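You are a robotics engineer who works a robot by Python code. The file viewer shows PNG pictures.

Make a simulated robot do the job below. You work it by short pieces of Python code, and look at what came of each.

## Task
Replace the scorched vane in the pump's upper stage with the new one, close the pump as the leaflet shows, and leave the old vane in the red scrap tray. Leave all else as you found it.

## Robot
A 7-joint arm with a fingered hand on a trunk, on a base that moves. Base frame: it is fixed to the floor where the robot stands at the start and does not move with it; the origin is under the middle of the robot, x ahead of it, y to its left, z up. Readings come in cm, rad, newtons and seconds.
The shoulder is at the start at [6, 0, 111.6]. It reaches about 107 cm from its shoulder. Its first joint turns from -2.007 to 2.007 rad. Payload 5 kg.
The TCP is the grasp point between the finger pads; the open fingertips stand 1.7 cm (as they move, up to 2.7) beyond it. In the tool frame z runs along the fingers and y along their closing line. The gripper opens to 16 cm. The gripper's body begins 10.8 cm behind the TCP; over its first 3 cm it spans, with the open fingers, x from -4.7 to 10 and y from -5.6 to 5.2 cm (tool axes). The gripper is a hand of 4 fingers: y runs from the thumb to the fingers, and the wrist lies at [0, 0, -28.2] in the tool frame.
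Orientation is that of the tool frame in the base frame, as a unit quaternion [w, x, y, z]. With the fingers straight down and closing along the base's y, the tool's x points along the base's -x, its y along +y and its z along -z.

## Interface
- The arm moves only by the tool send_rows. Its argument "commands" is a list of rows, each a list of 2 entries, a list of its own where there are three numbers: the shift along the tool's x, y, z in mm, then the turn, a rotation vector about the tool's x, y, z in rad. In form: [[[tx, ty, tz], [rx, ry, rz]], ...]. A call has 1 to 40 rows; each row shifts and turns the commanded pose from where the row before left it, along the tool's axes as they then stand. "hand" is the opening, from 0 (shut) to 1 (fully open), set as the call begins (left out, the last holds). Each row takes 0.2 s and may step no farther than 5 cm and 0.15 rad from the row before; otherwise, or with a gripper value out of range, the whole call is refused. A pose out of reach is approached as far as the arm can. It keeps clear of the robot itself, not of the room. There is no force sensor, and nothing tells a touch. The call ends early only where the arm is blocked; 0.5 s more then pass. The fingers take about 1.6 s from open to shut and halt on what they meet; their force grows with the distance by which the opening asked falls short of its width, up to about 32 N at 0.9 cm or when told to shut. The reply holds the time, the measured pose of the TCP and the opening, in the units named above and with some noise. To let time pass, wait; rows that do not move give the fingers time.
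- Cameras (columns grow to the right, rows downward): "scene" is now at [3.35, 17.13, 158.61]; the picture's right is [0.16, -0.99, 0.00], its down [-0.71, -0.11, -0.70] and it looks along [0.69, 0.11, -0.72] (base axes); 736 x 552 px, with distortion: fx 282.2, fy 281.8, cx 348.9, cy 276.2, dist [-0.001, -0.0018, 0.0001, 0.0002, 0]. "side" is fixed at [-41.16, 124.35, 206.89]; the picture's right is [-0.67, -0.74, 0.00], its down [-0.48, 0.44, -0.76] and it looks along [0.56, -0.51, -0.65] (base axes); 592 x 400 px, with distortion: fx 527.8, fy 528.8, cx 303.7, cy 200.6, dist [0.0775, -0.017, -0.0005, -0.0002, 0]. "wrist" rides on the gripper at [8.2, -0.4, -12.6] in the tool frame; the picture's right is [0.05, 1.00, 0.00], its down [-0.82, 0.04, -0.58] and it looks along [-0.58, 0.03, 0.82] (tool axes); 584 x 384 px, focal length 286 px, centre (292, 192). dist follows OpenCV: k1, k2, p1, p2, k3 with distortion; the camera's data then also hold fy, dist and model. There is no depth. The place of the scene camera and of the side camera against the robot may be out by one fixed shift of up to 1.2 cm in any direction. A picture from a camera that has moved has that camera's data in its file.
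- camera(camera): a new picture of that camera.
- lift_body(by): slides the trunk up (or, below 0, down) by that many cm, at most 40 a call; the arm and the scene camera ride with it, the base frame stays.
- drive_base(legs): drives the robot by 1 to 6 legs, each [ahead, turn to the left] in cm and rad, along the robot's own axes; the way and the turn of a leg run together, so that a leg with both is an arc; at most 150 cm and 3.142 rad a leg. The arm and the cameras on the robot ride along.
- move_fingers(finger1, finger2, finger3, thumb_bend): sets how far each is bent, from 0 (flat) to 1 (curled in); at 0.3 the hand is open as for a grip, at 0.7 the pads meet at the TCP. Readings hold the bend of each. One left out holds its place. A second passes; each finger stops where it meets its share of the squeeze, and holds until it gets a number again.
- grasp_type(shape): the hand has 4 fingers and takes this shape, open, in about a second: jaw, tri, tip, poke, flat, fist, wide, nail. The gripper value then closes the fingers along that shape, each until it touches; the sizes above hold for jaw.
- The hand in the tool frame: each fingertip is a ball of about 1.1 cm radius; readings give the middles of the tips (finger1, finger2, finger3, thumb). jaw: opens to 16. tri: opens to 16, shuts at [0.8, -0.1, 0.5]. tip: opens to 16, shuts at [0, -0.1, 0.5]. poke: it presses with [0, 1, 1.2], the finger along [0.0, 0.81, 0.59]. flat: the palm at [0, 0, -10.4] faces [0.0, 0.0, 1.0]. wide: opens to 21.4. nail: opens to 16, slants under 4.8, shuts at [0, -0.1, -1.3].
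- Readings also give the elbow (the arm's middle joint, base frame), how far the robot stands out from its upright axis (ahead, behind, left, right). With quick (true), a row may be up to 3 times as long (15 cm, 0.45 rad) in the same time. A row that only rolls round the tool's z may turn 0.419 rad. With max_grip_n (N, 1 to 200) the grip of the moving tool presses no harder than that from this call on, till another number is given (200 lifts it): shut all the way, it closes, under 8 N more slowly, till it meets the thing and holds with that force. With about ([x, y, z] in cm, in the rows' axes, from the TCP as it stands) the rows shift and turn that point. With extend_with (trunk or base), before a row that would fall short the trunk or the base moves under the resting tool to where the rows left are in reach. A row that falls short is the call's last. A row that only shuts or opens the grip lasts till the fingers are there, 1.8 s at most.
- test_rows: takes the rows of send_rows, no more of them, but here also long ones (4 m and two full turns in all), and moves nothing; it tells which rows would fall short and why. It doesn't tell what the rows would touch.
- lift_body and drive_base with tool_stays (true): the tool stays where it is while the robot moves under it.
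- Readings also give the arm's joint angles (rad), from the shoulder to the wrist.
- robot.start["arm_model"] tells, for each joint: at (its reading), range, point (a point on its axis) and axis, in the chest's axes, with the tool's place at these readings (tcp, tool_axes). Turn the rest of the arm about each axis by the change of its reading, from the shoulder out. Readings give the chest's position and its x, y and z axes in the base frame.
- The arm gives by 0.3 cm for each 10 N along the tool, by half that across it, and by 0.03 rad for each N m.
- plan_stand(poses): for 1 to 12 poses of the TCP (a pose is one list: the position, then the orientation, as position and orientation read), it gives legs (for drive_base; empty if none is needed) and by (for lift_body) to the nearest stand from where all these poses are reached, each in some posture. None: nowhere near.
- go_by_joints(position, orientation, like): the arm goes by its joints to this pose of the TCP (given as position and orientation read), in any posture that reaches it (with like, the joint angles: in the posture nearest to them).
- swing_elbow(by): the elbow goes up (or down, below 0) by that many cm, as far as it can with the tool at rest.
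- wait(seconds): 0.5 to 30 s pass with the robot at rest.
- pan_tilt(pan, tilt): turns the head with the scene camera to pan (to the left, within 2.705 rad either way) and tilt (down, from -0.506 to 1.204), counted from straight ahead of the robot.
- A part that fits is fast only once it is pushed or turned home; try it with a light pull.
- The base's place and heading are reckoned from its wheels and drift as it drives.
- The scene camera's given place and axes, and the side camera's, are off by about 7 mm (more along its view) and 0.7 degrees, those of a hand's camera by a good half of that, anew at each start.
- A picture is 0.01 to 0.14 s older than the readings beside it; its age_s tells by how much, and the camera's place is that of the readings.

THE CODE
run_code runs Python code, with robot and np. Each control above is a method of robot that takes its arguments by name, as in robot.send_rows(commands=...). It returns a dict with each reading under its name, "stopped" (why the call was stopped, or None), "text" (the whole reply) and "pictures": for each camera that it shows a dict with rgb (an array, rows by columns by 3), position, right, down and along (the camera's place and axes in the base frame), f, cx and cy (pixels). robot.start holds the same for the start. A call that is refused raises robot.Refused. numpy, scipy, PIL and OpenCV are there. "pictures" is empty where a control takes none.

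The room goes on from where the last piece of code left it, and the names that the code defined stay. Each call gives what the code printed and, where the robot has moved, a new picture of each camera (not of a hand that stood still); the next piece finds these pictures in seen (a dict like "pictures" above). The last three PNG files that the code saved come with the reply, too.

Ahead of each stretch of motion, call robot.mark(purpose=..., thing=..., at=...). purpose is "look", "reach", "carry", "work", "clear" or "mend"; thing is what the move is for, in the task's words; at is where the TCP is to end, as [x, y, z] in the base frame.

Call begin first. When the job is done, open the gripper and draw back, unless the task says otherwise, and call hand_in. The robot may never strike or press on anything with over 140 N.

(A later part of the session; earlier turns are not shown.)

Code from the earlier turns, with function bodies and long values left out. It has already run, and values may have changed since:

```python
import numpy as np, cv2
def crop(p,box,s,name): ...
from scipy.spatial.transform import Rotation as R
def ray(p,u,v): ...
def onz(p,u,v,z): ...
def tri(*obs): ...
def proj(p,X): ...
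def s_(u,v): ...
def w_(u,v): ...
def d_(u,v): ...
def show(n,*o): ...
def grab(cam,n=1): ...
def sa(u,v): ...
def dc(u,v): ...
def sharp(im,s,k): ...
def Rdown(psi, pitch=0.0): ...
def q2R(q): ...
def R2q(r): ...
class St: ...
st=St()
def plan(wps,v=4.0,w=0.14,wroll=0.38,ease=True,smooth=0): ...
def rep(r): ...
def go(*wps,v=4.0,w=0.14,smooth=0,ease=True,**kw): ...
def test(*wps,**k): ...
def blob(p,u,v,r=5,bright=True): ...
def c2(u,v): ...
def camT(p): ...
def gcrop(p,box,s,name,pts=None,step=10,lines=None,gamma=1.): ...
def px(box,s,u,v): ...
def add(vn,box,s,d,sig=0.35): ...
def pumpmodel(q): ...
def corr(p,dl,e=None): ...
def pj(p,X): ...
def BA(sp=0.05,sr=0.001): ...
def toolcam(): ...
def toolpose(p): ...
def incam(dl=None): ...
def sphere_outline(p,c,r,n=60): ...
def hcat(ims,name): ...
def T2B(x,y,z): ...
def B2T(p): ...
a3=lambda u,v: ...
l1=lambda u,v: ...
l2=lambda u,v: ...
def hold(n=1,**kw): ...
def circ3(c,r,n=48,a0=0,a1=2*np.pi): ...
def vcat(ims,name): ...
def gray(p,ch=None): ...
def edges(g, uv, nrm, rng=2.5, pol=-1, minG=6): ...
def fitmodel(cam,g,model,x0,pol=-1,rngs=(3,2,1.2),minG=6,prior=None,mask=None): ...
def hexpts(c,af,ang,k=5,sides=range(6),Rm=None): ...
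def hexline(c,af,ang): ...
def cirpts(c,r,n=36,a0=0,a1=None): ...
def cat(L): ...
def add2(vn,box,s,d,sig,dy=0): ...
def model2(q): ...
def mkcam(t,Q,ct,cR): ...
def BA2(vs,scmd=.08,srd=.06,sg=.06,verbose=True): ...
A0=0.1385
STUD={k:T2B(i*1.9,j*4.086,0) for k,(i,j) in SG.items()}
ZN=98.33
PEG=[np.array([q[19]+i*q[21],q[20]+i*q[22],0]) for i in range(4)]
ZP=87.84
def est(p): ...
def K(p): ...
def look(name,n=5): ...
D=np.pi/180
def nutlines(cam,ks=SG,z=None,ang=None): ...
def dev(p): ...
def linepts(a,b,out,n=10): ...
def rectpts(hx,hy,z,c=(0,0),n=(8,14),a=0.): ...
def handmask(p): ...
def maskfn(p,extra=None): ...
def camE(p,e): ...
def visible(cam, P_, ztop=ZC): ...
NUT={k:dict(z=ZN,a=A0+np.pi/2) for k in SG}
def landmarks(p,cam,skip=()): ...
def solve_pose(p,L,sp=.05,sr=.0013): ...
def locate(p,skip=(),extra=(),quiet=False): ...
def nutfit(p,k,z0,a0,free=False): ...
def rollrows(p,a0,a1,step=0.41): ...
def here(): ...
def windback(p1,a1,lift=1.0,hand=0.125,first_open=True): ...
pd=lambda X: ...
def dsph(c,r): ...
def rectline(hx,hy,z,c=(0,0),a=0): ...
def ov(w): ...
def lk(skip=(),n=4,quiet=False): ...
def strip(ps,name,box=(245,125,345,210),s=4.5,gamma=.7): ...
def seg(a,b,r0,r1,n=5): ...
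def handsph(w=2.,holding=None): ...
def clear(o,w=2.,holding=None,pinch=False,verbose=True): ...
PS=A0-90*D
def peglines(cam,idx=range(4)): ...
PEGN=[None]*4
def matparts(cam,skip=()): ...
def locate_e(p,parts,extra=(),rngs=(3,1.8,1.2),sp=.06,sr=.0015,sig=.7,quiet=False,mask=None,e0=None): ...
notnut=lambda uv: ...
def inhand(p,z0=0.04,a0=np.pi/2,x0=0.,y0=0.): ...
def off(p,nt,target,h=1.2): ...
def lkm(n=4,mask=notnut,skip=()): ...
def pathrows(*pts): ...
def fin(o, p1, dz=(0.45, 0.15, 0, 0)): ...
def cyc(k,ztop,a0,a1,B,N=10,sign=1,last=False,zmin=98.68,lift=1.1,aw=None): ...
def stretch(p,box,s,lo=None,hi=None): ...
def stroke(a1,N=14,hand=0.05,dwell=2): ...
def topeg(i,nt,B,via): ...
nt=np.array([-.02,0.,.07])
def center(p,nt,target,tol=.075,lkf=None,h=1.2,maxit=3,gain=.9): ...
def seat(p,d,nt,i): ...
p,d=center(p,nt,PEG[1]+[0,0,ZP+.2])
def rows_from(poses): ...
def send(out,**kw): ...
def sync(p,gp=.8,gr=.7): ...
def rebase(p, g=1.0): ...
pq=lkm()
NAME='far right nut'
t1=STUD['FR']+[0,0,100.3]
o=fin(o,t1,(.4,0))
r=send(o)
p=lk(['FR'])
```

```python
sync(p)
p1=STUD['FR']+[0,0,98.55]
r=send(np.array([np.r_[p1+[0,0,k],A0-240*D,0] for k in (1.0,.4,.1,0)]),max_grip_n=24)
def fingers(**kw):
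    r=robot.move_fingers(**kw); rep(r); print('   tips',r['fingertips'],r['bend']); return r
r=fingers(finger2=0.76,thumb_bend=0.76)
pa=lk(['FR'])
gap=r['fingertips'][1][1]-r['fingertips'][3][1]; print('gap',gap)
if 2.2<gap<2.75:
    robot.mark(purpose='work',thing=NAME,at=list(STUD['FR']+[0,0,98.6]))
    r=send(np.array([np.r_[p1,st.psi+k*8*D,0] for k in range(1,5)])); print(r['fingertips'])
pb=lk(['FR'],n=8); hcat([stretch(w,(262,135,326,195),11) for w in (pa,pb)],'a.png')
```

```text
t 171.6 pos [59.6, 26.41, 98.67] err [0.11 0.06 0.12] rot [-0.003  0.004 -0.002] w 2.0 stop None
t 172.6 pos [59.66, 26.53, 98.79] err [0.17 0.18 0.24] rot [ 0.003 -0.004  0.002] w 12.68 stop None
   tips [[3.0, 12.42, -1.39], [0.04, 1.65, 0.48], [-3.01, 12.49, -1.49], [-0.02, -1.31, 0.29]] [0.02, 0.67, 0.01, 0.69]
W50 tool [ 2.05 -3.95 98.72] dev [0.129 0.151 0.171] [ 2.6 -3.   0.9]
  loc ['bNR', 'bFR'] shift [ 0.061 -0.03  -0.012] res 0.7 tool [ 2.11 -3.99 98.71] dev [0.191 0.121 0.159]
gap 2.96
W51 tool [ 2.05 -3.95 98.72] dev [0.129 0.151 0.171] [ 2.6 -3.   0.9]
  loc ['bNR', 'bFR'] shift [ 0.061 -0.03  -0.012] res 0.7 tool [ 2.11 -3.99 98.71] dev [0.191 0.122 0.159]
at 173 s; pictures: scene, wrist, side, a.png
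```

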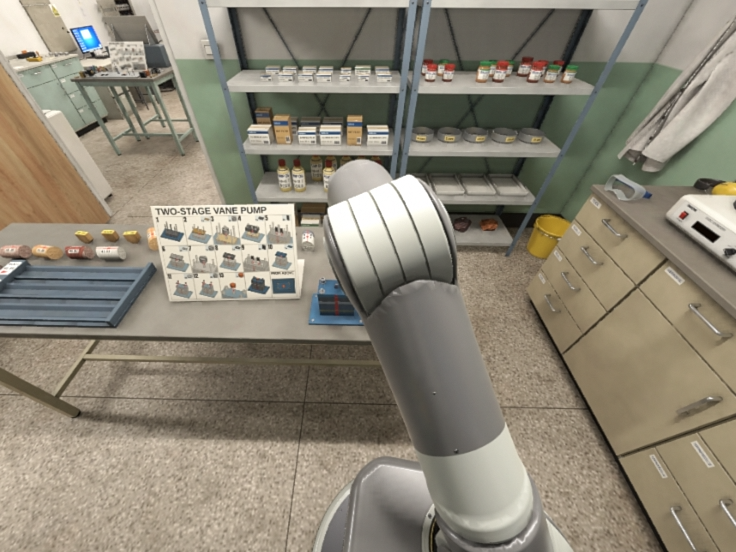

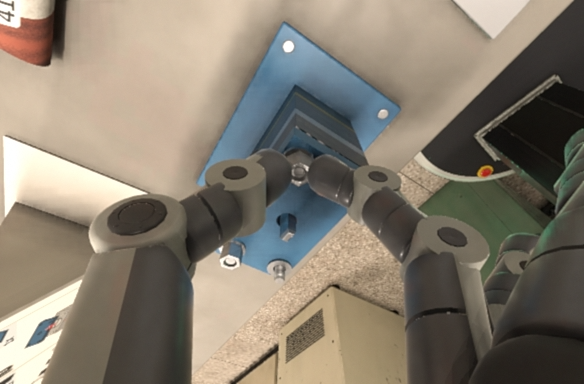

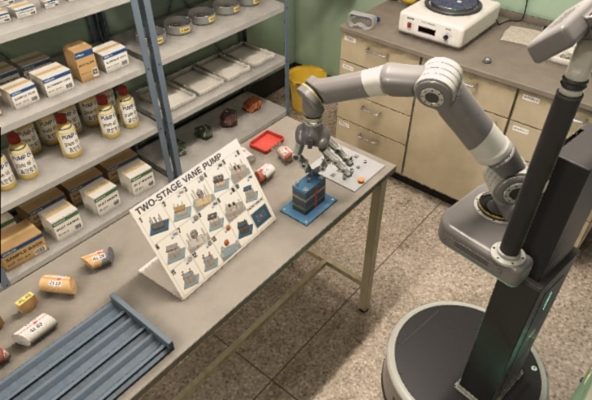

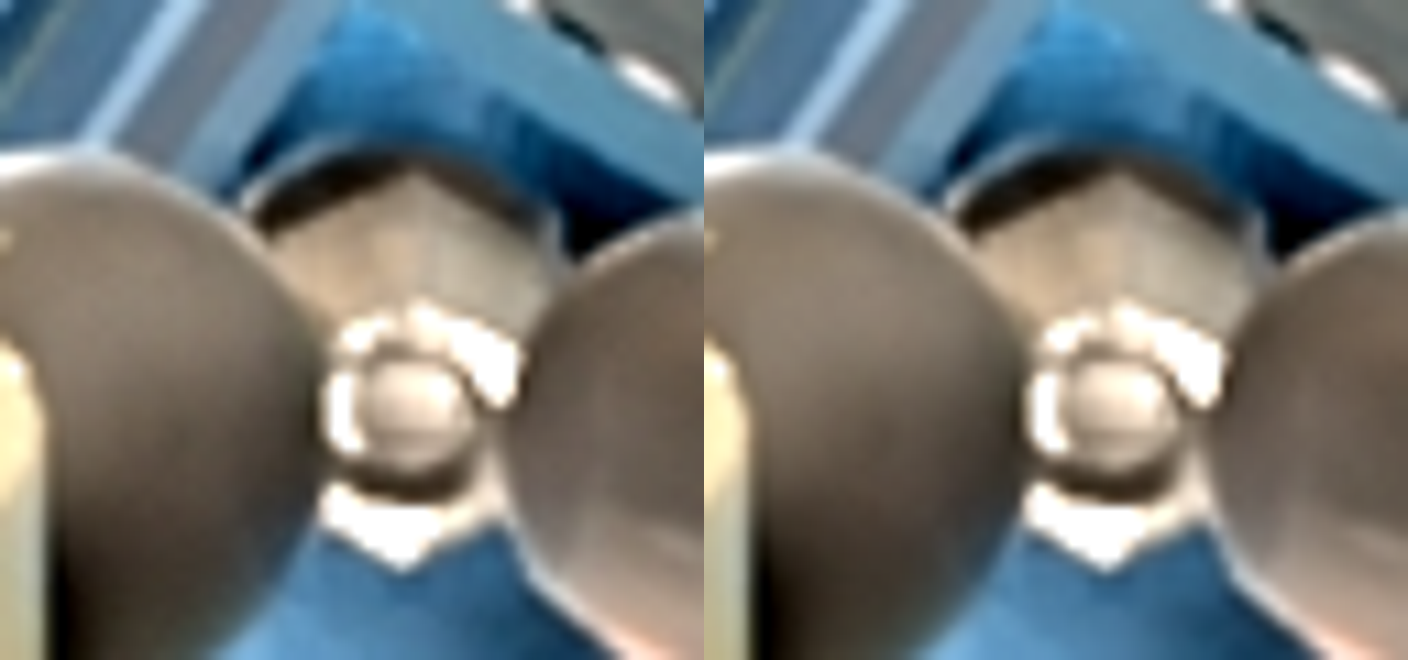

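```python
p1=p1-np.array([.06,.04,0])
r=send(np.array([np.r_[p1,st.psi,0]]*5),hand=0.03,max_grip_n=24); print(r['fingertips'])
pa=lk(['FR'])
gap=r['fingertips'][1][1]-r['fingertips'][3][1]; print('gap',gap)
if 2.2<gap<2.8:
    robot.mark(purpose='work',thing=NAME,at=list(STUD['FR']+[0,0,98.6]))
    r=send(np.array([np.r_[p1,st.psi+k*8*D,0] for k in range(1,5)])); print(r['fingertips'])
pb=lk(['FR'],n=8); hcat([stretch(w,(262,135,326,195),11) for w in (pa,pb)],'a.png')
```

```text
t 174.3 pos [59.75, 26.42, 98.83] err [0.32 0.11 0.28] rot [ 0.003 -0.004  0.   ] w 1.07 stop None
[[3.0, 9.59, 0.39], [0.02, 1.49, 0.54], [-2.97, 9.82, 0.32], [0.03, -1.41, 0.39]]
W52 tool [ 2.02 -4.05 98.72] dev [0.175 0.096 0.169] [ 2.1 -2.8 -0.6]
  loc ['bNR', 'bFR', 'nFL'] shift [-0.005 -0.004  0.002] res 0.5 tool [ 2.02 -4.05 98.72] dev [0.17  0.092 0.171]
gap 2.9
W53 tool [ 2.02 -4.05 98.72] dev [0.175 0.096 0.169] [ 2.1 -2.8 -0.6]
  loc ['bNR', 'bFR', 'nFL'] shift [-0.004 -0.004  0.002] res 0.5 tool [ 2.02 -4.05 98.72] dev [0.171 0.092 0.171]
at 174 s; pictures: scene, wrist, side, a.png
```

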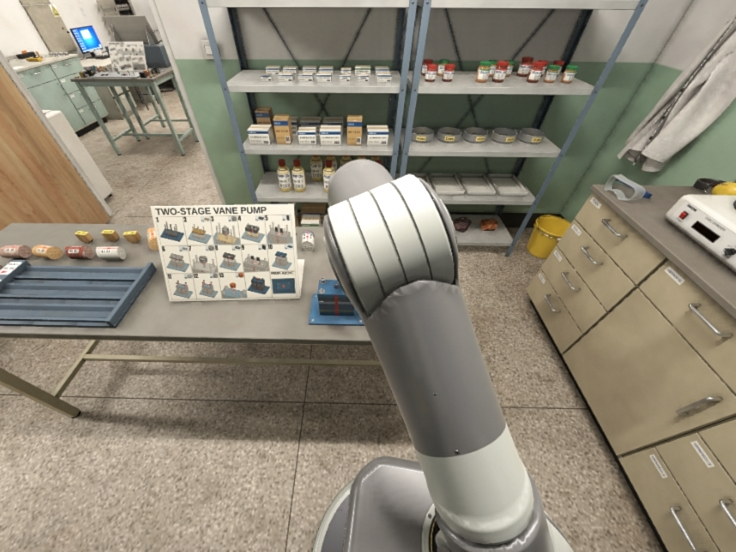

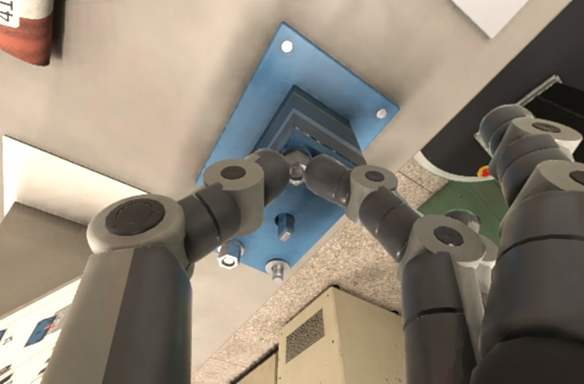

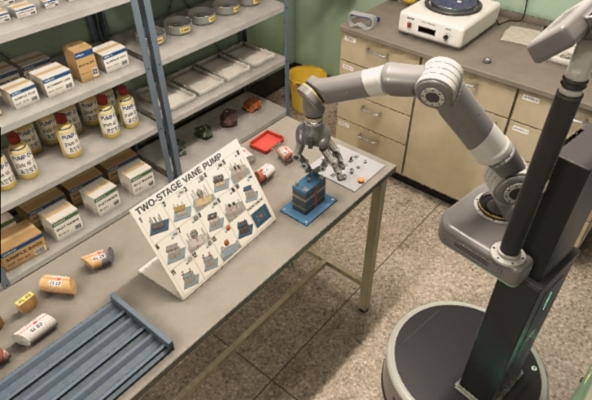

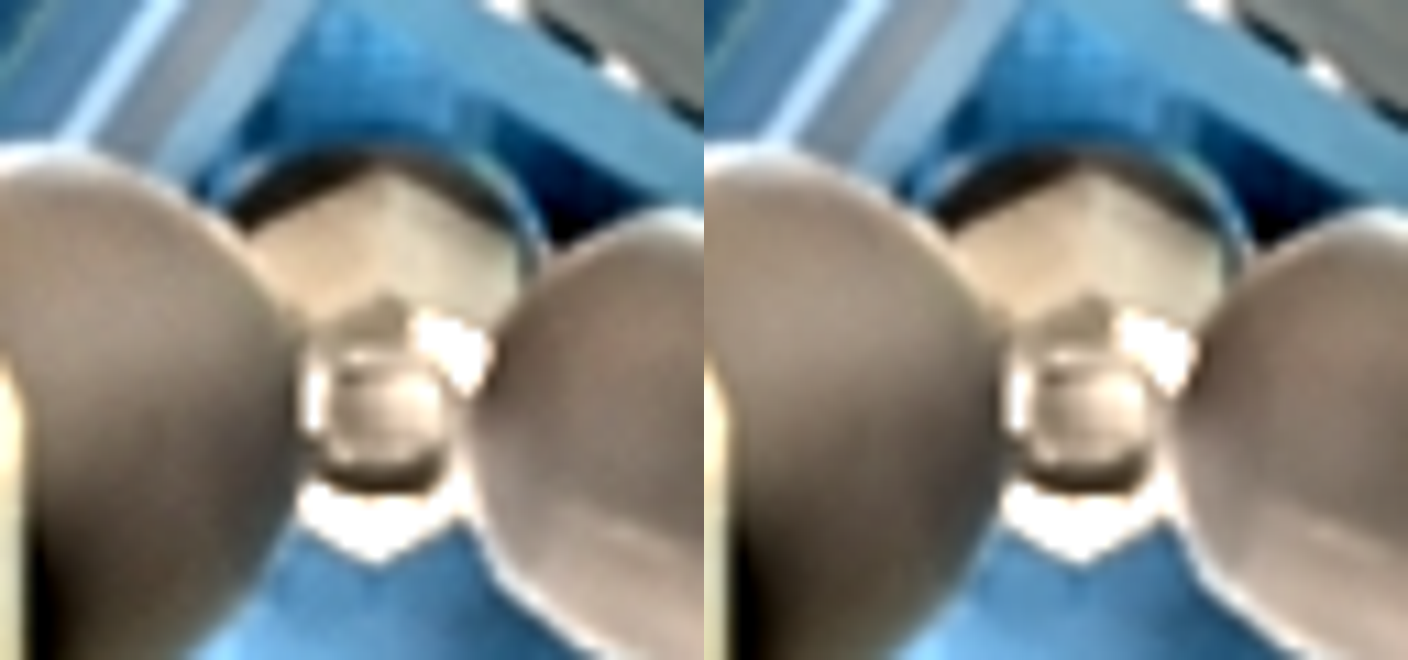

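```python
robot.mark(purpose='work',thing=NAME,at=list(STUD['FR']+[0,0,98.7]))
r=send(np.array([np.r_[p1,st.psi+k*8*D,0] for k in range(1,5)])); print(r['fingertips'])
pb=lk(['FR'],n=8); hcat([stretch(w,(262,135,326,195),11) for w in (pa,pb)],'a.png')
```

```text
t 175.6 pos [59.62, 26.39, 98.67] err [0.19 0.08 0.12] rot [ 0.006 -0.001  0.001] w 1.09 stop None
[[3.02, 9.54, 0.47], [0.02, 1.49, 0.54], [-2.93, 9.35, 0.48], [0.03, -1.41, 0.39]]
W54 tool [ 1.93 -4.03 98.69] dev [0.085 0.098 0.14 ] [ 4.4 -2.1 -0.8]
  loc ['bFL', 'bFR'] shift [0.032 0.04  0.007] res 0.3 tool [ 1.97 -4.   98.7 ] dev [0.117 0.138 0.147]
at 176 s; pictures: scene, wrist, side, a.png
```

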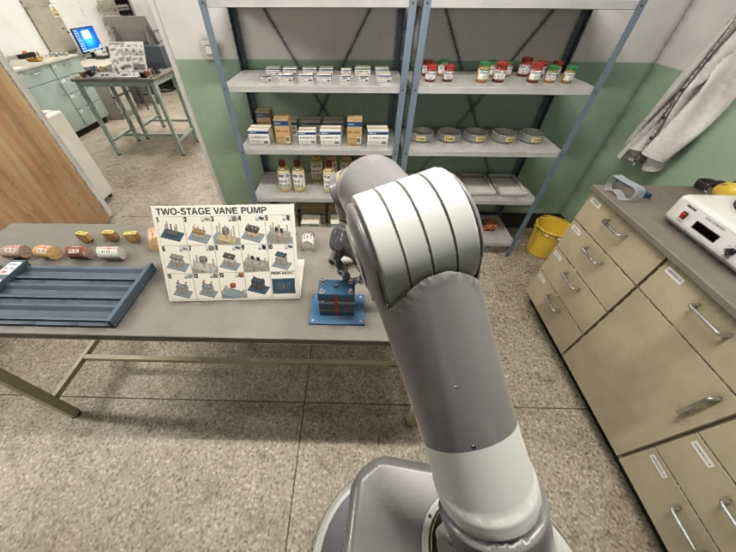

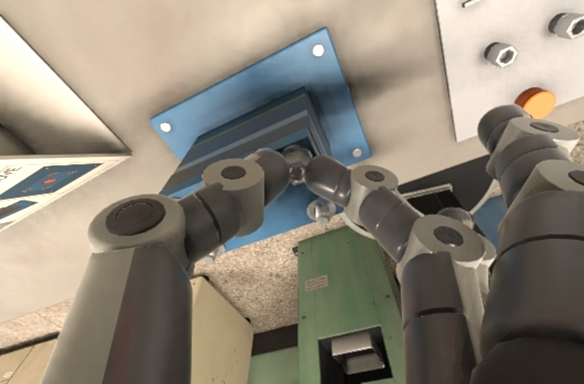

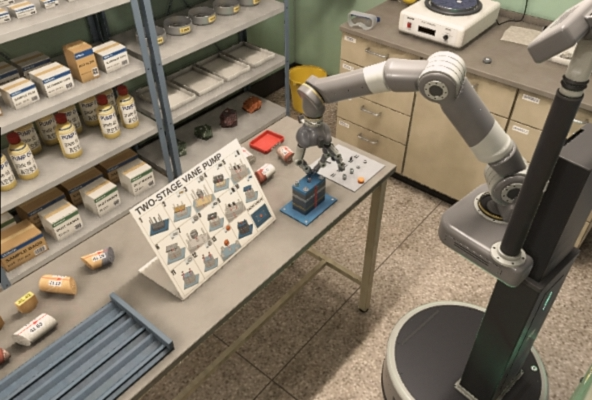

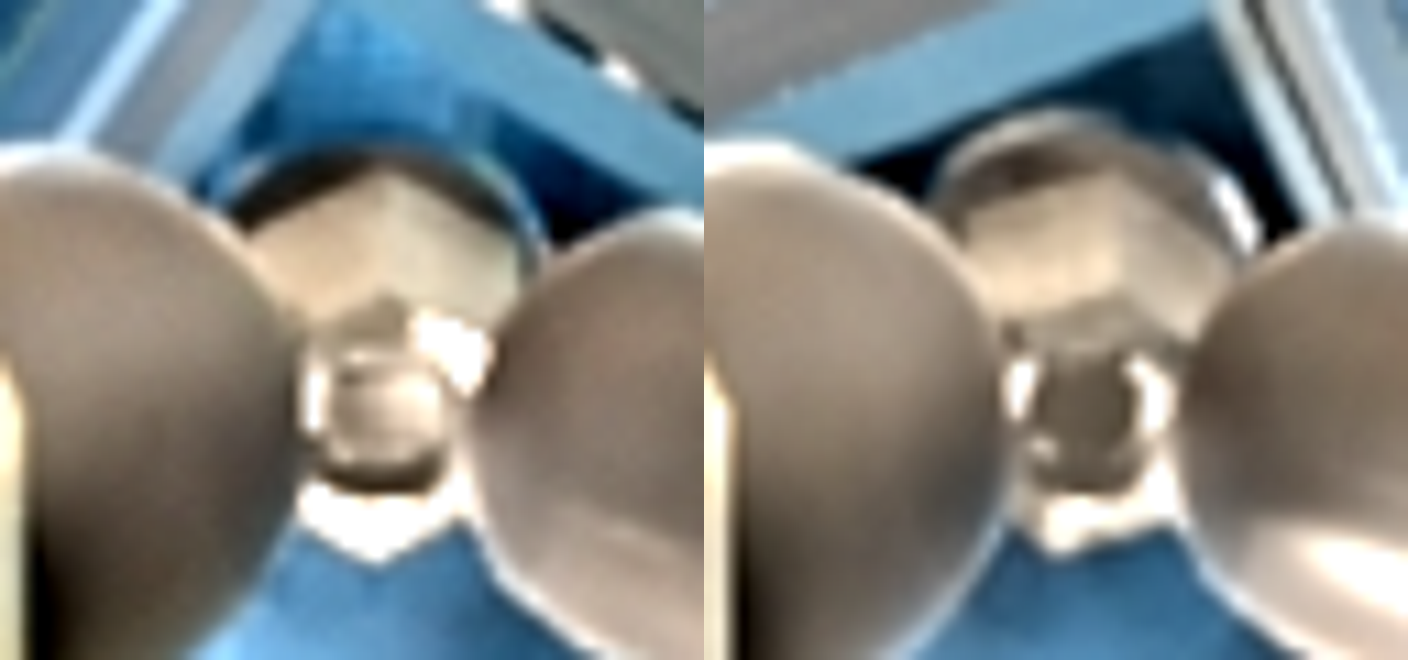

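```python
def windback2(p1,a1,lift=1.1,**kw):
    p0,a0=st.p.copy(),st.psi; sg=np.sign(a1-a0); top=np.r_[p1[:2],max(p0[2],p1[2])+lift]
    o=[np.array([np.r_[p0+[0,0,(top[2]-p0[2])*.5],a0,0],np.r_[top,a0+sg*.14,0]])]
    n=int(np.ceil((abs(a1-a0)-.28)/.41)); o+=[np.array([np.r_[top,a0+sg*.14+(a1-a0-sg*.28)*k/n,0] for k in range(1,n+1)])]
    o+=[np.array([np.r_[(top+p1)/2,a1,0],np.r_[p1,a1,0]])]
    return send(np.vstack(o),**kw)
OPEN=dict(finger2=0.65,thumb_bend=0.645); SHUT=dict(finger2=0.76,thumb_bend=0.76)
r=fingers(finger1=0.03,finger3=0.03)
r=send(rollrows(st.p,st.psi,A0+67*D)); print(r['fingertips'])
r=fingers(**OPEN)
B=np.array([.1,.09,0.03]); zt=ZN+.104
r=windback2(STUD['FR']+[0,0,98.7]-B,A0-240*D)
p=lk(['FR']); z,a=nutfit(p,'FR',zt,A0+np.pi/2); strip([p],'a.png',s=7)
```

```text
t 176.5 pos [59.62, 26.39, 98.66] err [0.19 0.08 0.11] rot [ 0.006 -0.001  0.001] w 12.33 stop None
   tips [[3.02, 12.0, -1.14], [0.02, 1.49, 0.54], [-2.98, 12.04, -1.08], [0.03, -1.41, 0.39]] [0.06, 0.68, 0.06, 0.69]
t 179.5 pos [59.69, 26.31, 98.93] err [0.26 0.   0.38] rot [-0.001 -0.006  0.005] w 12.55 stop None
[[2.98, 12.19, -1.31], [0.02, 1.49, 0.54], [-3.05, 12.34, -1.25], [-0.11, -1.4, 0.26]]
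t 180.7 pos [59.55, 26.23, 98.76] err [ 0.12 -0.08  0.21] rot [-0.004  0.005 -0.001] w 13.65 stop None
   tips [[2.98, 12.19, -1.31], [-0.1, 1.97, 0.57], [-3.05, 12.34, -1.25], [-0.09, -2.51, 0.4]] [0.03, 0.65, 0.02, 0.64]
t 184.9 pos [59.31, 26.34, 98.69] err [-0.08  0.08  0.02] rot [ 0.001  0.002 -0.002] w 14.0 stop None
W55 tool [ 1.67 -4.12 98.68] dev [-0.124  0.022  0.007] [ 1.4  1.2 -2.7]
  loc ['bNR', 'bFR', 'nFL'] shift [ 0.14  -0.046 -0.046] res 0.8 tool [ 1.8  -4.19 98.63] dev [ 0.017 -0.023 -0.038]
  nut FR top 98.516 rise 0.186 angle off 4.3 side 0.01 30 0.11
at 185 s; pictures: scene, wrist, side, a.png
```

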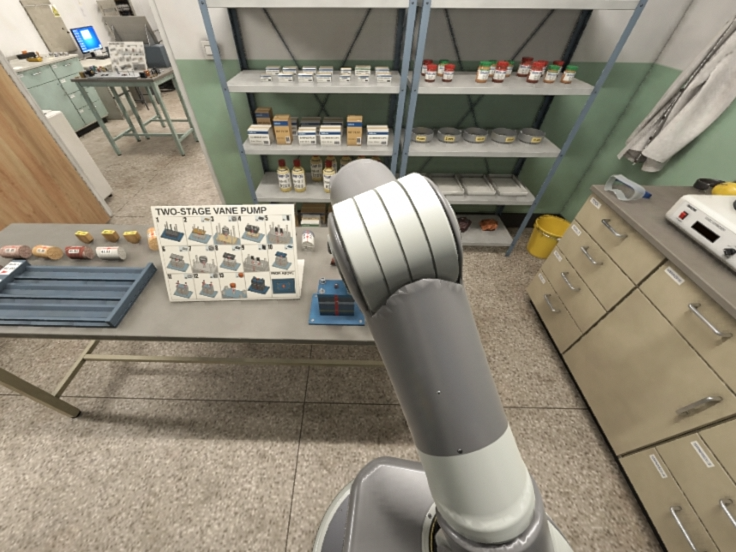

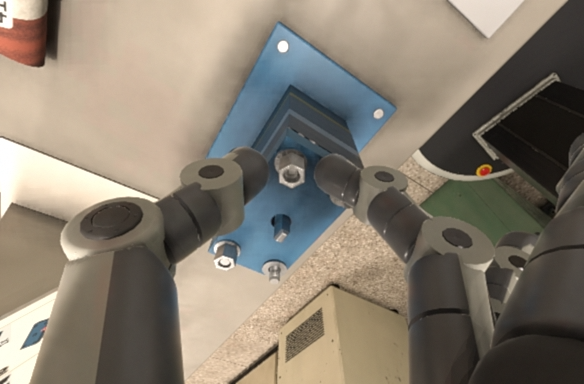

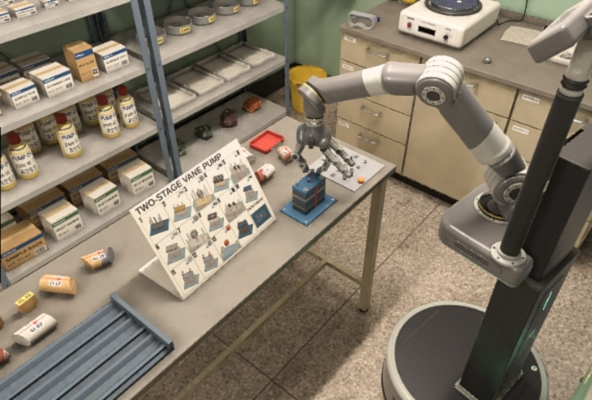

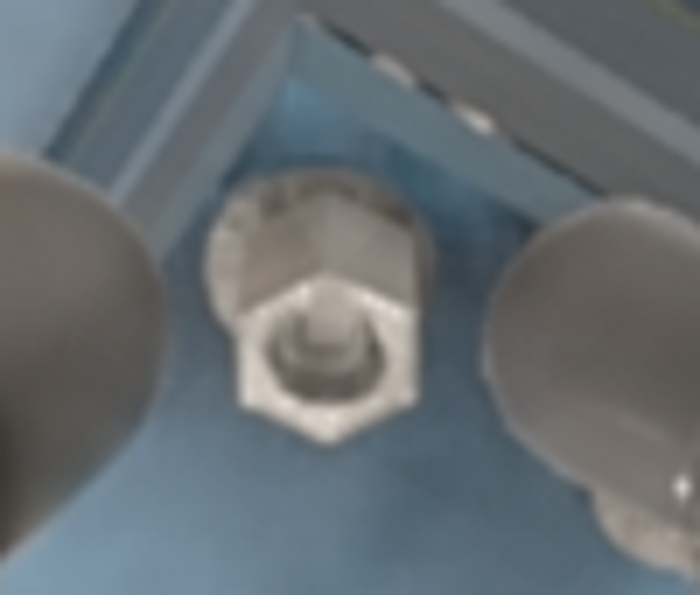

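```python
def cyc2(k,zt,a0,a1,B,zmin=98.72,last=False):
    turn=a1-st.psi
    fingers(**SHUT)
    r=send(rollrows(st.p,st.psi,a1)); print('   tips',r['fingertips'][1],r['fingertips'][3])
    zt=zt+.125*turn/(2*np.pi)
    if not last:
        fingers(**OPEN); windback2(STUD[k]+[0,0,max(zmin,zt+.05)]-B,a0)
    return zt
B=np.array([.04,.0,0.]); zt=98.48
r=send(pathrows(STUD['FR']+[0,0,98.72]-B))
ps=[]
for it in range(3):
    zt=cyc2('FR',zt,A0-236*D,A0+64*D,B)
    p=lk(['FR']); z,a=nutfit(p,'FR',zt,A0+np.pi/2+4*D); print('expected',zt); ps.append(p)
    if abs(z-zt)>0.1: break
strip(ps,'a.png',s=4.6)
```

```text
t 185.2 pos [59.31, 26.33, 98.69] err [-0.14 -0.02 -0.03] rot [0.002 0.004 0.   ] w 13.79 stop None
t 186.4 pos [59.69, 26.48, 98.59] err [ 0.24  0.13 -0.13] rot [0.001 0.002 0.002] w 12.75 stop None
   tips [[2.97, 12.26, -1.45], [0.02, 1.6, 0.33], [-3.01, 12.29, -1.38], [0.05, -1.45, 0.33]] [0.02, 0.68, 0.02, 0.68]
t 189.7 pos [59.74, 26.16, 98.83] err [ 0.29 -0.19  0.11] rot [-0.    -0.003  0.004] w 12.67 stop None
   tips [0.04, 1.73, 0.38] [0.01, -1.44, 0.3]
t 190.8 pos [59.57, 26.41, 98.71] err [ 0.12  0.06 -0.01] rot [-0.003  0.     0.001] w 13.73 stop None
   tips [[2.97, 12.26, -1.45], [-0.01, 2.16, 0.54], [-3.02, 12.41, -1.4], [0.01, -2.52, 0.45]] [0.02, 0.65, 0.01, 0.64]
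t 194.7 pos [59.59, 26.22, 98.65] err [ 0.14 -0.13 -0.07] rot [ 0.003  0.001 -0.002] w 13.72 stop None
W56 tool [ 1.83 -4.14 98.7 ] dev [-0.025 -0.063 -0.025] [ 2.5  1.  -1.3]
  loc ['bNR', 'bFR', 'nFL'] shift [-0.009 -0.056 -0.049] res 0.7 tool [ 1.81 -4.19 98.65] dev [-0.033 -0.119 -0.073]
  nut FR top 98.616 rise 0.286 angle off 0.5 side -0.011 30 0.09
expected 98.58555555555556
t 195.6 pos [59.62, 26.38, 98.59] err [ 0.17  0.03 -0.13] rot [0.003 0.001 0.   ] w 12.75 stop None
   tips [[2.97, 12.26, -1.45], [0.0, 1.53, 0.54], [-3.02, 12.41, -1.4], [0.0, -1.44, 0.36]] [0.02, 0.68, 0.01, 0.68]
t 198.8 pos [59.78, 26.29, 98.73] err [ 0.33 -0.06  0.01] rot [ 0.002 -0.003  0.001] w 12.58 stop None
   tips [0.09, 1.76, 0.6] [-0.01, -1.26, 0.26]
t 200.0 pos [59.52, 26.26, 98.72] err [ 0.07 -0.09  0.  ] rot [ 0.001 -0.002 -0.   ] w 13.74 stop None
   tips [[2.97, 12.26, -1.45], [0.03, 2.06, 0.65], [-3.02, 12.41, -1.4], [-0.02, -2.45, 0.44]] [0.02, 0.65, 0.01, 0.64]
t 203.8 pos [59.6, 26.42, 98.83] err [0.15 0.07 0.09] rot [ 0.    -0.004  0.001] w 13.67 stop None
W57 tool [ 1.89 -4.08 98.77] dev [0.028 0.002 0.03 ] [ 0.3 -4.2  0.3]
  loc ['bNR', 'bFR', 'nFL'] shift [ 0.021 -0.017 -0.018] res 0.6 tool [ 1.91 -4.1  98.75] dev [ 0.049 -0.016  0.011]
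  nut FR top 98.707 rise 0.377 angle off -0.8 side -0.004 30 0.12
expected 98.68972222222223
t 204.7 pos [59.65, 26.59, 98.67] err [ 0.2   0.24 -0.07] rot [ 0.    -0.004  0.003] w 12.63 stop None
   tips [[2.97, 12.26, -1.45], [-0.01, 1.65, 0.61], [-3.02, 12.41, -1.4], [0.11, -1.25, 0.26]] [0.02, 0.67, 0.01, 0.68]
t 207.9 pos [59.84, 26.33, 98.73] err [ 0.39 -0.02 -0.01] rot [ 0.002 -0.006  0.001] w 12.49 stop None
   tips [0.0, 1.87, 0.55] [-0.04, -1.17, 0.26]
t 209.0 pos [59.47, 26.28, 98.81] err [ 0.02 -0.07  0.07] rot [ 0.001 -0.004  0.001] w 13.68 stop None
   tips [[2.97, 12.26, -1.45], [0.06, 2.09, 0.57], [-3.02, 12.41, -1.4], [-0.04, -2.41, 0.46]] [0.02, 0.65, 0.01, 0.64]
t 212.9 pos [59.54, 26.48, 98.98] err [0.09 0.13 0.14] rot [0. 0. 0.] w 13.67 stop None
W58 tool [ 1.86 -4.04 98.93] dev [-0.006  0.041  0.084] [ 0.6 -0.5 -0.5]
  loc ['bNR', 'bFR', 'nFL'] shift [-0.025 -0.038 -0.06 ] res 0.5 tool [ 1.83 -4.07 98.87] dev [-0.031  0.003  0.024]
  nut FR top 98.802 rise 0.472 angle off -1.8 side 0.008 30 0.1
expected 98.7938888888889
at 213 s; pictures: scene, wrist, side, a.png
```

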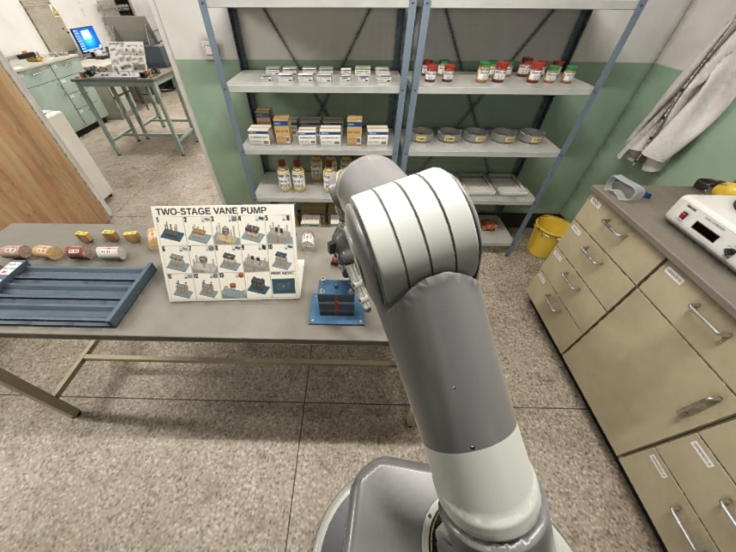

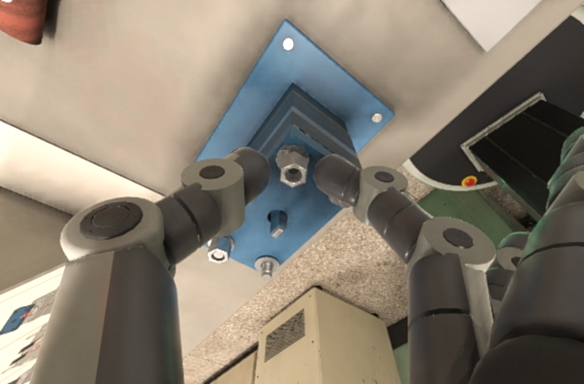

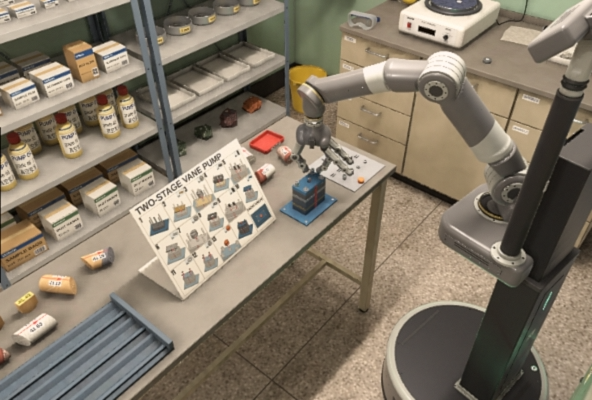

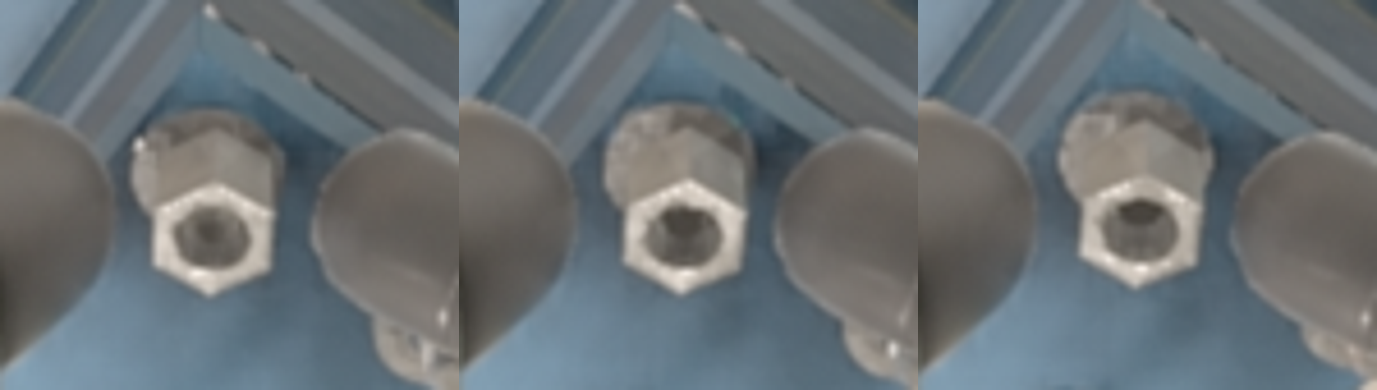

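```python
def laststroke(k,a1,idle=0.03):
    r=hold(2,hand=0.04,max_grip_n=10); print(r['fingertips'])
    fingers(finger1=idle,finger3=idle)
    r=send(rollrows(st.p,st.psi,a1)); print(r['fingertips'])
    pa=lk([k]); za,_=nutfit(pa,k,98.85,a1+np.pi/2); xa,i=inhand(pa); print(xa.round(3),i['n'])
    r=go((st.p+[0,0,0.3],st.psi)); print(r['fingertips'])
    pb=lk([k]); xb,i=inhand(pb); print(xb.round(3),i['n'])
    strip([pa,pb],'a.png',s=7); return pa,pb,za
pa,pb,za=laststroke('FR',A0+60*D)
```

```text
t 214.4 pos [59.53, 26.47, 98.93] err [0.08 0.12 0.09] rot [-0.002  0.001  0.003] w 1.08 stop None
[[3.07, 10.57, -0.05], [-0.05, 1.4, 0.53], [-3.03, 10.46, -0.09], [-0.02, -1.65, 0.27]]
t 215.3 pos [59.53, 26.47, 98.93] err [0.08 0.12 0.09] rot [-0.002  0.001  0.003] w 12.32 stop None
   tips [[3.03, 11.64, -0.82], [-0.05, 1.4, 0.53], [-2.94, 11.73, -0.76], [-0.02, -1.65, 0.27]] [0.08, 0.69, 0.08, 0.67]
t 218.5 pos [59.52, 26.47, 99.01] err [0.07 0.12 0.17] rot [ 0.001 -0.004  0.011] w 12.34 stop None
[[3.04, 11.79, -0.93], [-0.05, 1.4, 0.53], [-2.96, 11.72, -0.91], [-0.02, -1.65, 0.27]]
W59 tool [ 1.81 -4.01 98.91] dev [-0.057  0.058  0.066] [-0.2 -3.2  9.1]
  loc ['bNR', 'bFR', 'nFL'] shift [ 0.025 -0.051 -0.038] res 0.5 tool [ 1.83 -4.07 98.87] dev [-0.033  0.007  0.028]
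  nut FR top 98.785 rise 0.455 angle off 0.6 side 0.046 20 0.14
[ 0.011 -0.027  1.566] 20
t 218.9 pos [59.46, 26.49, 99.12] err [ 0.01  0.14 -0.02] rot [-0.001 -0.003  0.005] w 12.34 stop None
[[3.04, 11.79, -0.93], [-0.05, 1.4, 0.53], [-2.96, 11.72, -0.91], [-0.02, -1.65, 0.27]]
W60 tool [ 1.85 -4.   99.07] dev [-0.022  0.075 -0.072] [-1.  -2.9  4.7]
  loc ['bNR', 'bFR', 'nFL'] shift [ 0.001 -0.053 -0.03 ] res 0.4 tool [ 1.84 -4.06 99.04] dev [-0.022  0.022 -0.102]
[ 0.028 -0.025  1.556] 20
at 219 s; pictures: scene, wrist, side, a.png
```

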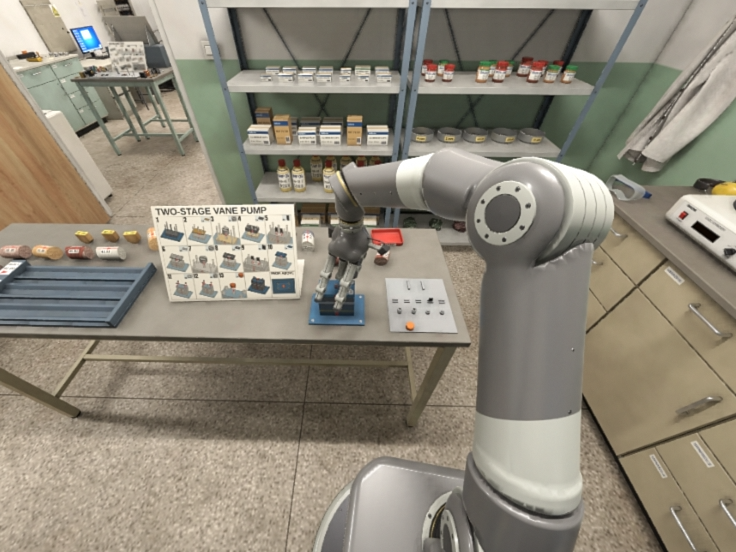

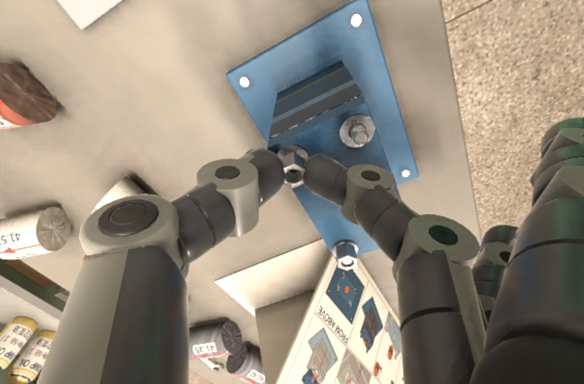

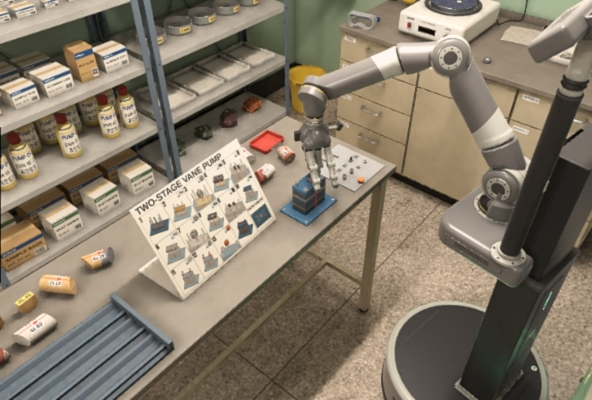

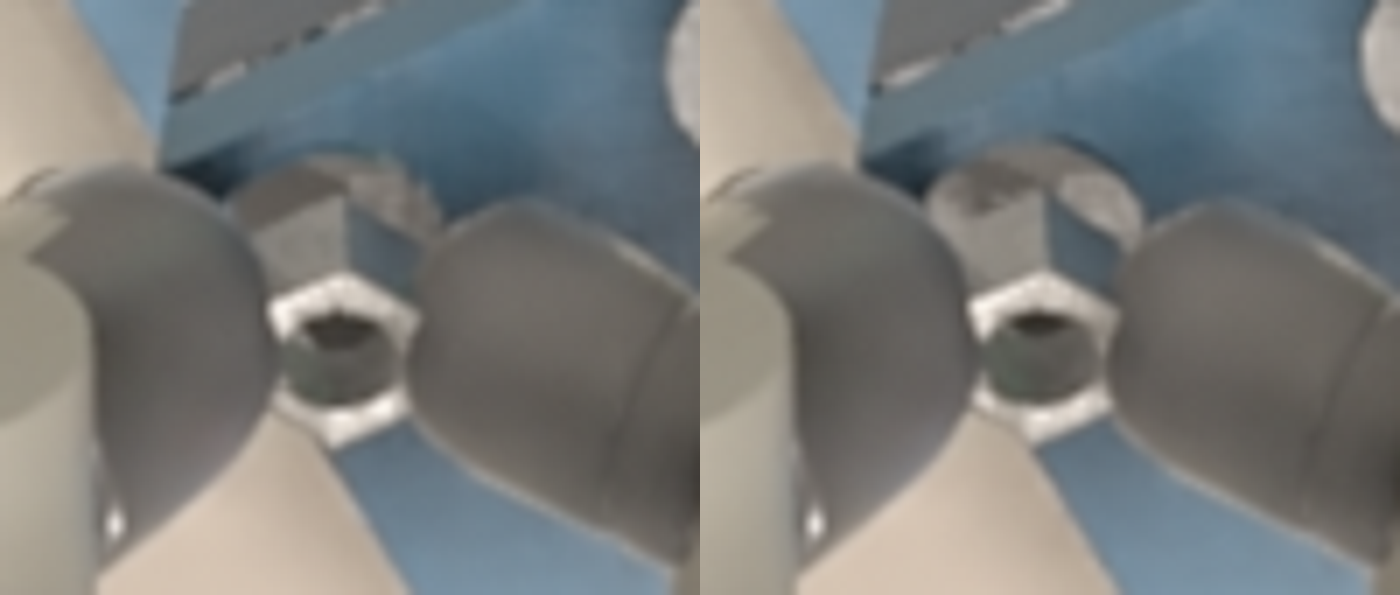

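```python
NUT['FR']=None
nt=np.array([.03,-.025,.06])
p,d=topeg(2,nt,np.zeros(3),[(st.p+[0,0,2.4],st.psi),(T2B(-.5,-19,101.3),A0-45*D)])
x,inf=inhand(p,nt[2],x0=nt[0],y0=nt[1])
if inf['n']>=13 and np.hypot(*(x[:2]-nt[:2]))<.15:
    nt[:2]=.5*nt[:2]+.5*x[:2]
    p,d=center(p,nt,PEG[2]+[0,0,ZP+.2])
    if np.hypot(*d[:2])<.09: p=seat(p,d,nt,2)
```

```text
clear {'pump': 0.2, 'table': 1.1, 'vane': 3.5}
t 224.3 pos [60.1, 2.11, 89.38] err [0.12 0.02 0.03] rot [0.004 0.002 0.007] w 12.34 stop None
W61 tool [ -0.86 -28.17  89.32] dev [ 0.104  0.032 -0.032] [2.  1.7 6.6]
  loc_e n 47 / 77 med 0.16 shift [ 0.01   0.081 -0.051] [0.3 0.3 0.2] tool [ -0.84 -28.09  89.27] dev [ 0.114  0.113 -0.083]
  inhand [-0.012 -0.049  1.566] 15
  offset [ 0.111  0.115 -0.033]
  offset [ 0.102  0.093 -0.033]
t 225.0 pos [59.96, 2.03, 89.26] err [ 0.07  0.02 -0.11] rot [-0.     0.003  0.002] w 12.34 stop None
W62 tool [ -0.95 -28.27  89.27] dev [ 0.115  0.001 -0.101] [0.8 2.3 1.2]
  loc_e n 46 / 80 med 0.18 shift [ 0.059  0.018 -0.006] [ 0.2 -0.2 -0.4] tool [ -0.89 -28.26  89.27] dev [ 0.174  0.019 -0.106]
  offset [ 0.07  -0.086 -0.034]
t 225.6 pos [59.85, 2.07, 89.43] err [ 0.02 -0.01  0.03] rot [-0.     0.003  0.002] w 12.34 stop None
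W63 tool [ -1.08 -28.23  89.4 ] dev [ 0.045 -0.056 -0.001] [0.6 2.4 1.2]
  loc_e n 55 / 79 med 0.17 shift [ 0.035  0.059 -0.023] [ 0.1 -0.  -0.6] tool [ -1.04 -28.18  89.37] dev [ 0.08   0.002 -0.024]
  offset [-0.088 -0.026  0.073]
t 225.9 pos [59.97, 2.18, 89.45] err [0.06 0.07 0.1 ] rot [-0.     0.003  0.002] w 12.34 stop None
W64 tool [ -1.  -28.1  89.4] dev [0.033 0.056 0.055] [0.8 2.7 0.1]
  loc_e n 48 / 78 med 0.17 shift [ 0.051  0.042 -0.035] [ 0.2  0.2 -0.1] tool [ -0.94 -28.07  89.37] dev [0.085 0.098 0.02 ]
  offset [-0.005  0.094  0.065]
at 226 s; pictures: scene, wrist, side
```

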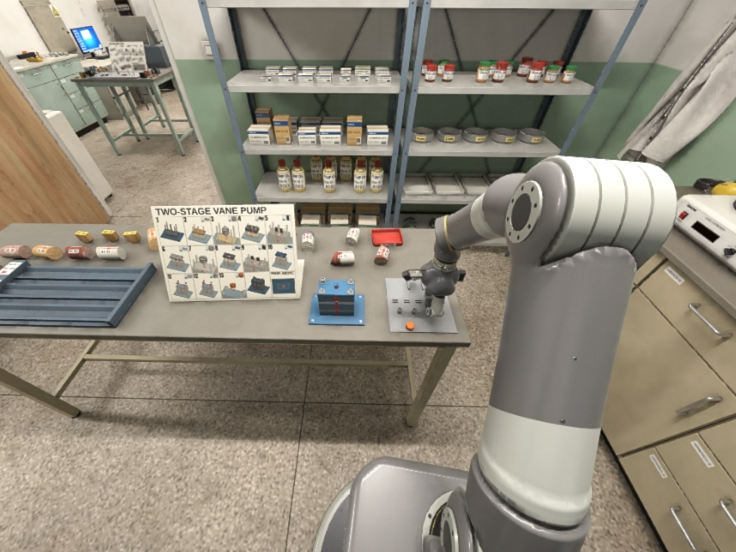

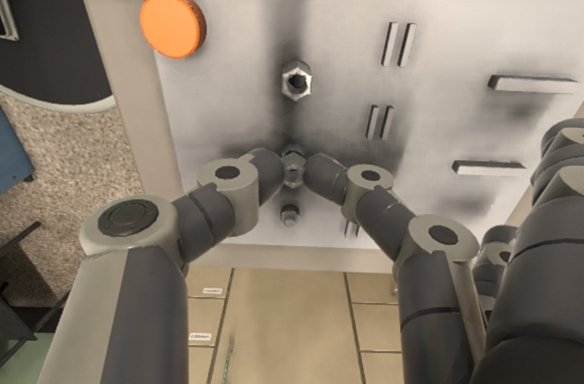

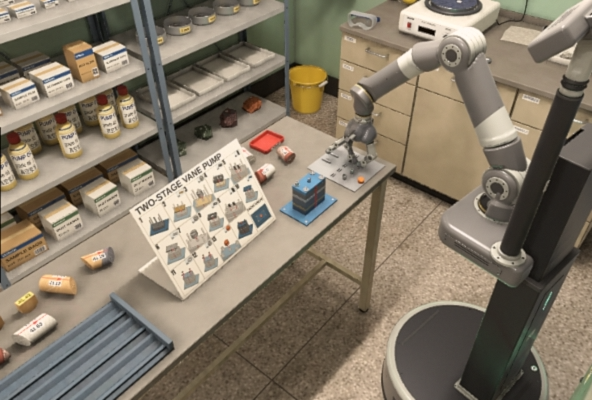

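```python
def seat(p,d,nt,i):
    p0=st.p-0.5*d*[1,1,0]; dz=d[2]+.2+(ZP-87.35)-.03
    send(pathrows(p0-[0,0,dz*.25],p0-[0,0,dz*.5],p0-[0,0,dz*.75],p0-[0,0,dz]))
    p=lkm(); d=off(p,nt,PEG[i]+[0,0,87.35]); x,inf=inhand(p,nt[2],x0=nt[0],y0=nt[1]); print('  inhand',x.round(3),inf['n'])
    gcrop(p,(255,125,335,225),7,'a.png',gamma=.5); return p
p=seat(p,d,nt,2)
```

```text
t 226.9 pos [59.98, 2.08, 88.67] err [0.07 0.02 0.05] rot [-0.     0.003  0.002] w 12.34 stop None
W65 tool [ -0.96 -28.2   88.66] dev [0.078 0.01  0.043] [-0.4  1.9  0.9]
  loc_e n 42 / 70 med 0.14 shift [ 0.054  0.038 -0.009] [ 0.3  0.2 -0.3] tool [ -0.9  -28.17  88.65] dev [0.132 0.048 0.034]
  offset [ 0.047 -0.005  0.045]
  inhand [-0.047 -0.057  1.572] 15
at 227 s; pictures: scene, wrist, side, a.png
```

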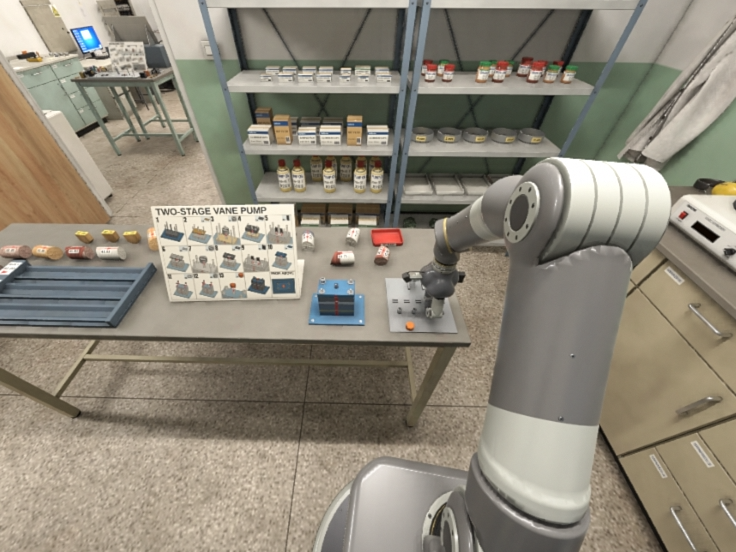

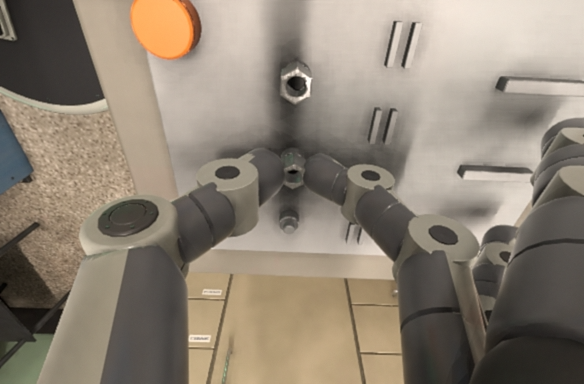

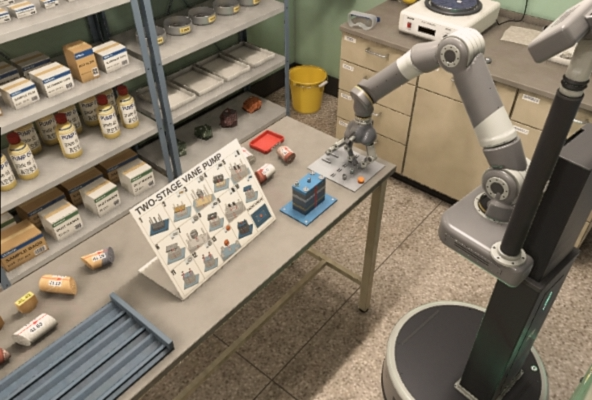

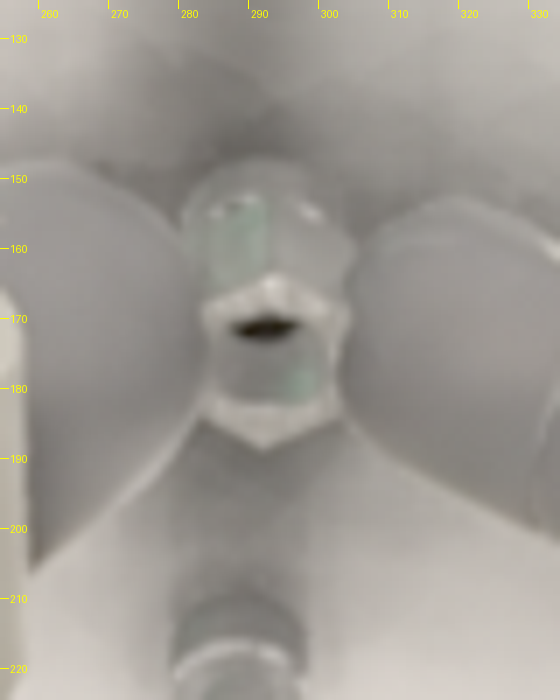

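```python
robot.mark(purpose='clear',thing=NAME,at=list(st.p+[0,0,3]))
r=fingers(**OPEN)
pq=lkm(); PEGN[2]=dict(d=np.zeros(3),a=PS+np.pi/2); rebase(pq,.6)
NAME='far left nut'
robot.mark(purpose='reach',thing=NAME,at=list(STUD['FL']+[0,0,98.6]))
t1=STUD['FL']+[0,0,100.3]
o=plan([(st.p+[0,0,4],st.psi),(T2B(0,-17,101.5),A0-150*D),(t1+[0,0,1.0],A0-235*D)],smooth=2); o=fin(o,t1,(.4,0)); clear(o[3:],2,False,pinch=True)
r=send(o,hand=0.125); print(r['joint angles'])
p=lk(['FL']); z,a=nutfit(p,'FL',ZN,A0+np.pi/2); strip([pq,p],'a.png',box=(225,105,365,225),s=5)
```

```text
t 228.1 pos [60.14, 2.05, 88.57] err [ 0.23 -0.01 -0.05] rot [-0.     0.003  0.002] w 13.74 stop None
   tips [[2.93, 12.45, -1.34], [0.01, 1.95, 0.65], [-3.06, 12.21, -1.23], [0.01, -2.35, 0.42]] [0.02, 0.65, 0.03, 0.64]
W66 tool [ -0.91 -28.19  88.54] dev [ 0.13   0.031 -0.085] [0.6 3.1 0.9]
  loc_e n 48 / 72 med 0.18 shift [0.024 0.016 0.031] [-0.2  0.2 -0.3] tool [ -0.88 -28.18  88.57] dev [ 0.154  0.047 -0.054]
clear {'pump': 0.3, 'table': 0.3, 'vane': 0.6}
t 233.0 pos [58.36, 34.44, 100.2] err [-0.  -0.  -0.1] rot [-0.002 -0.004  0.005] w 1.95 stop None
[-0.827, 0.63, -0.368, 1.396, -0.155, 1.365, 2.431]
W67 tool [  1.81   4.02 100.21] dev [-0.077 -0.082 -0.094] [-2.2 -3.8  3.6]
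  loc ['bFL'] shift [ 0.068  0.006 -0.006] res 0.5 tool [  1.88   4.01 100.2 ] dev [-0.009 -0.076 -0.1  ]
  nut FL top 98.357 rise 0.027 angle off 6.4 side 0.028 30 0.13
at 233 s; pictures: scene, wrist, side, a.png
```

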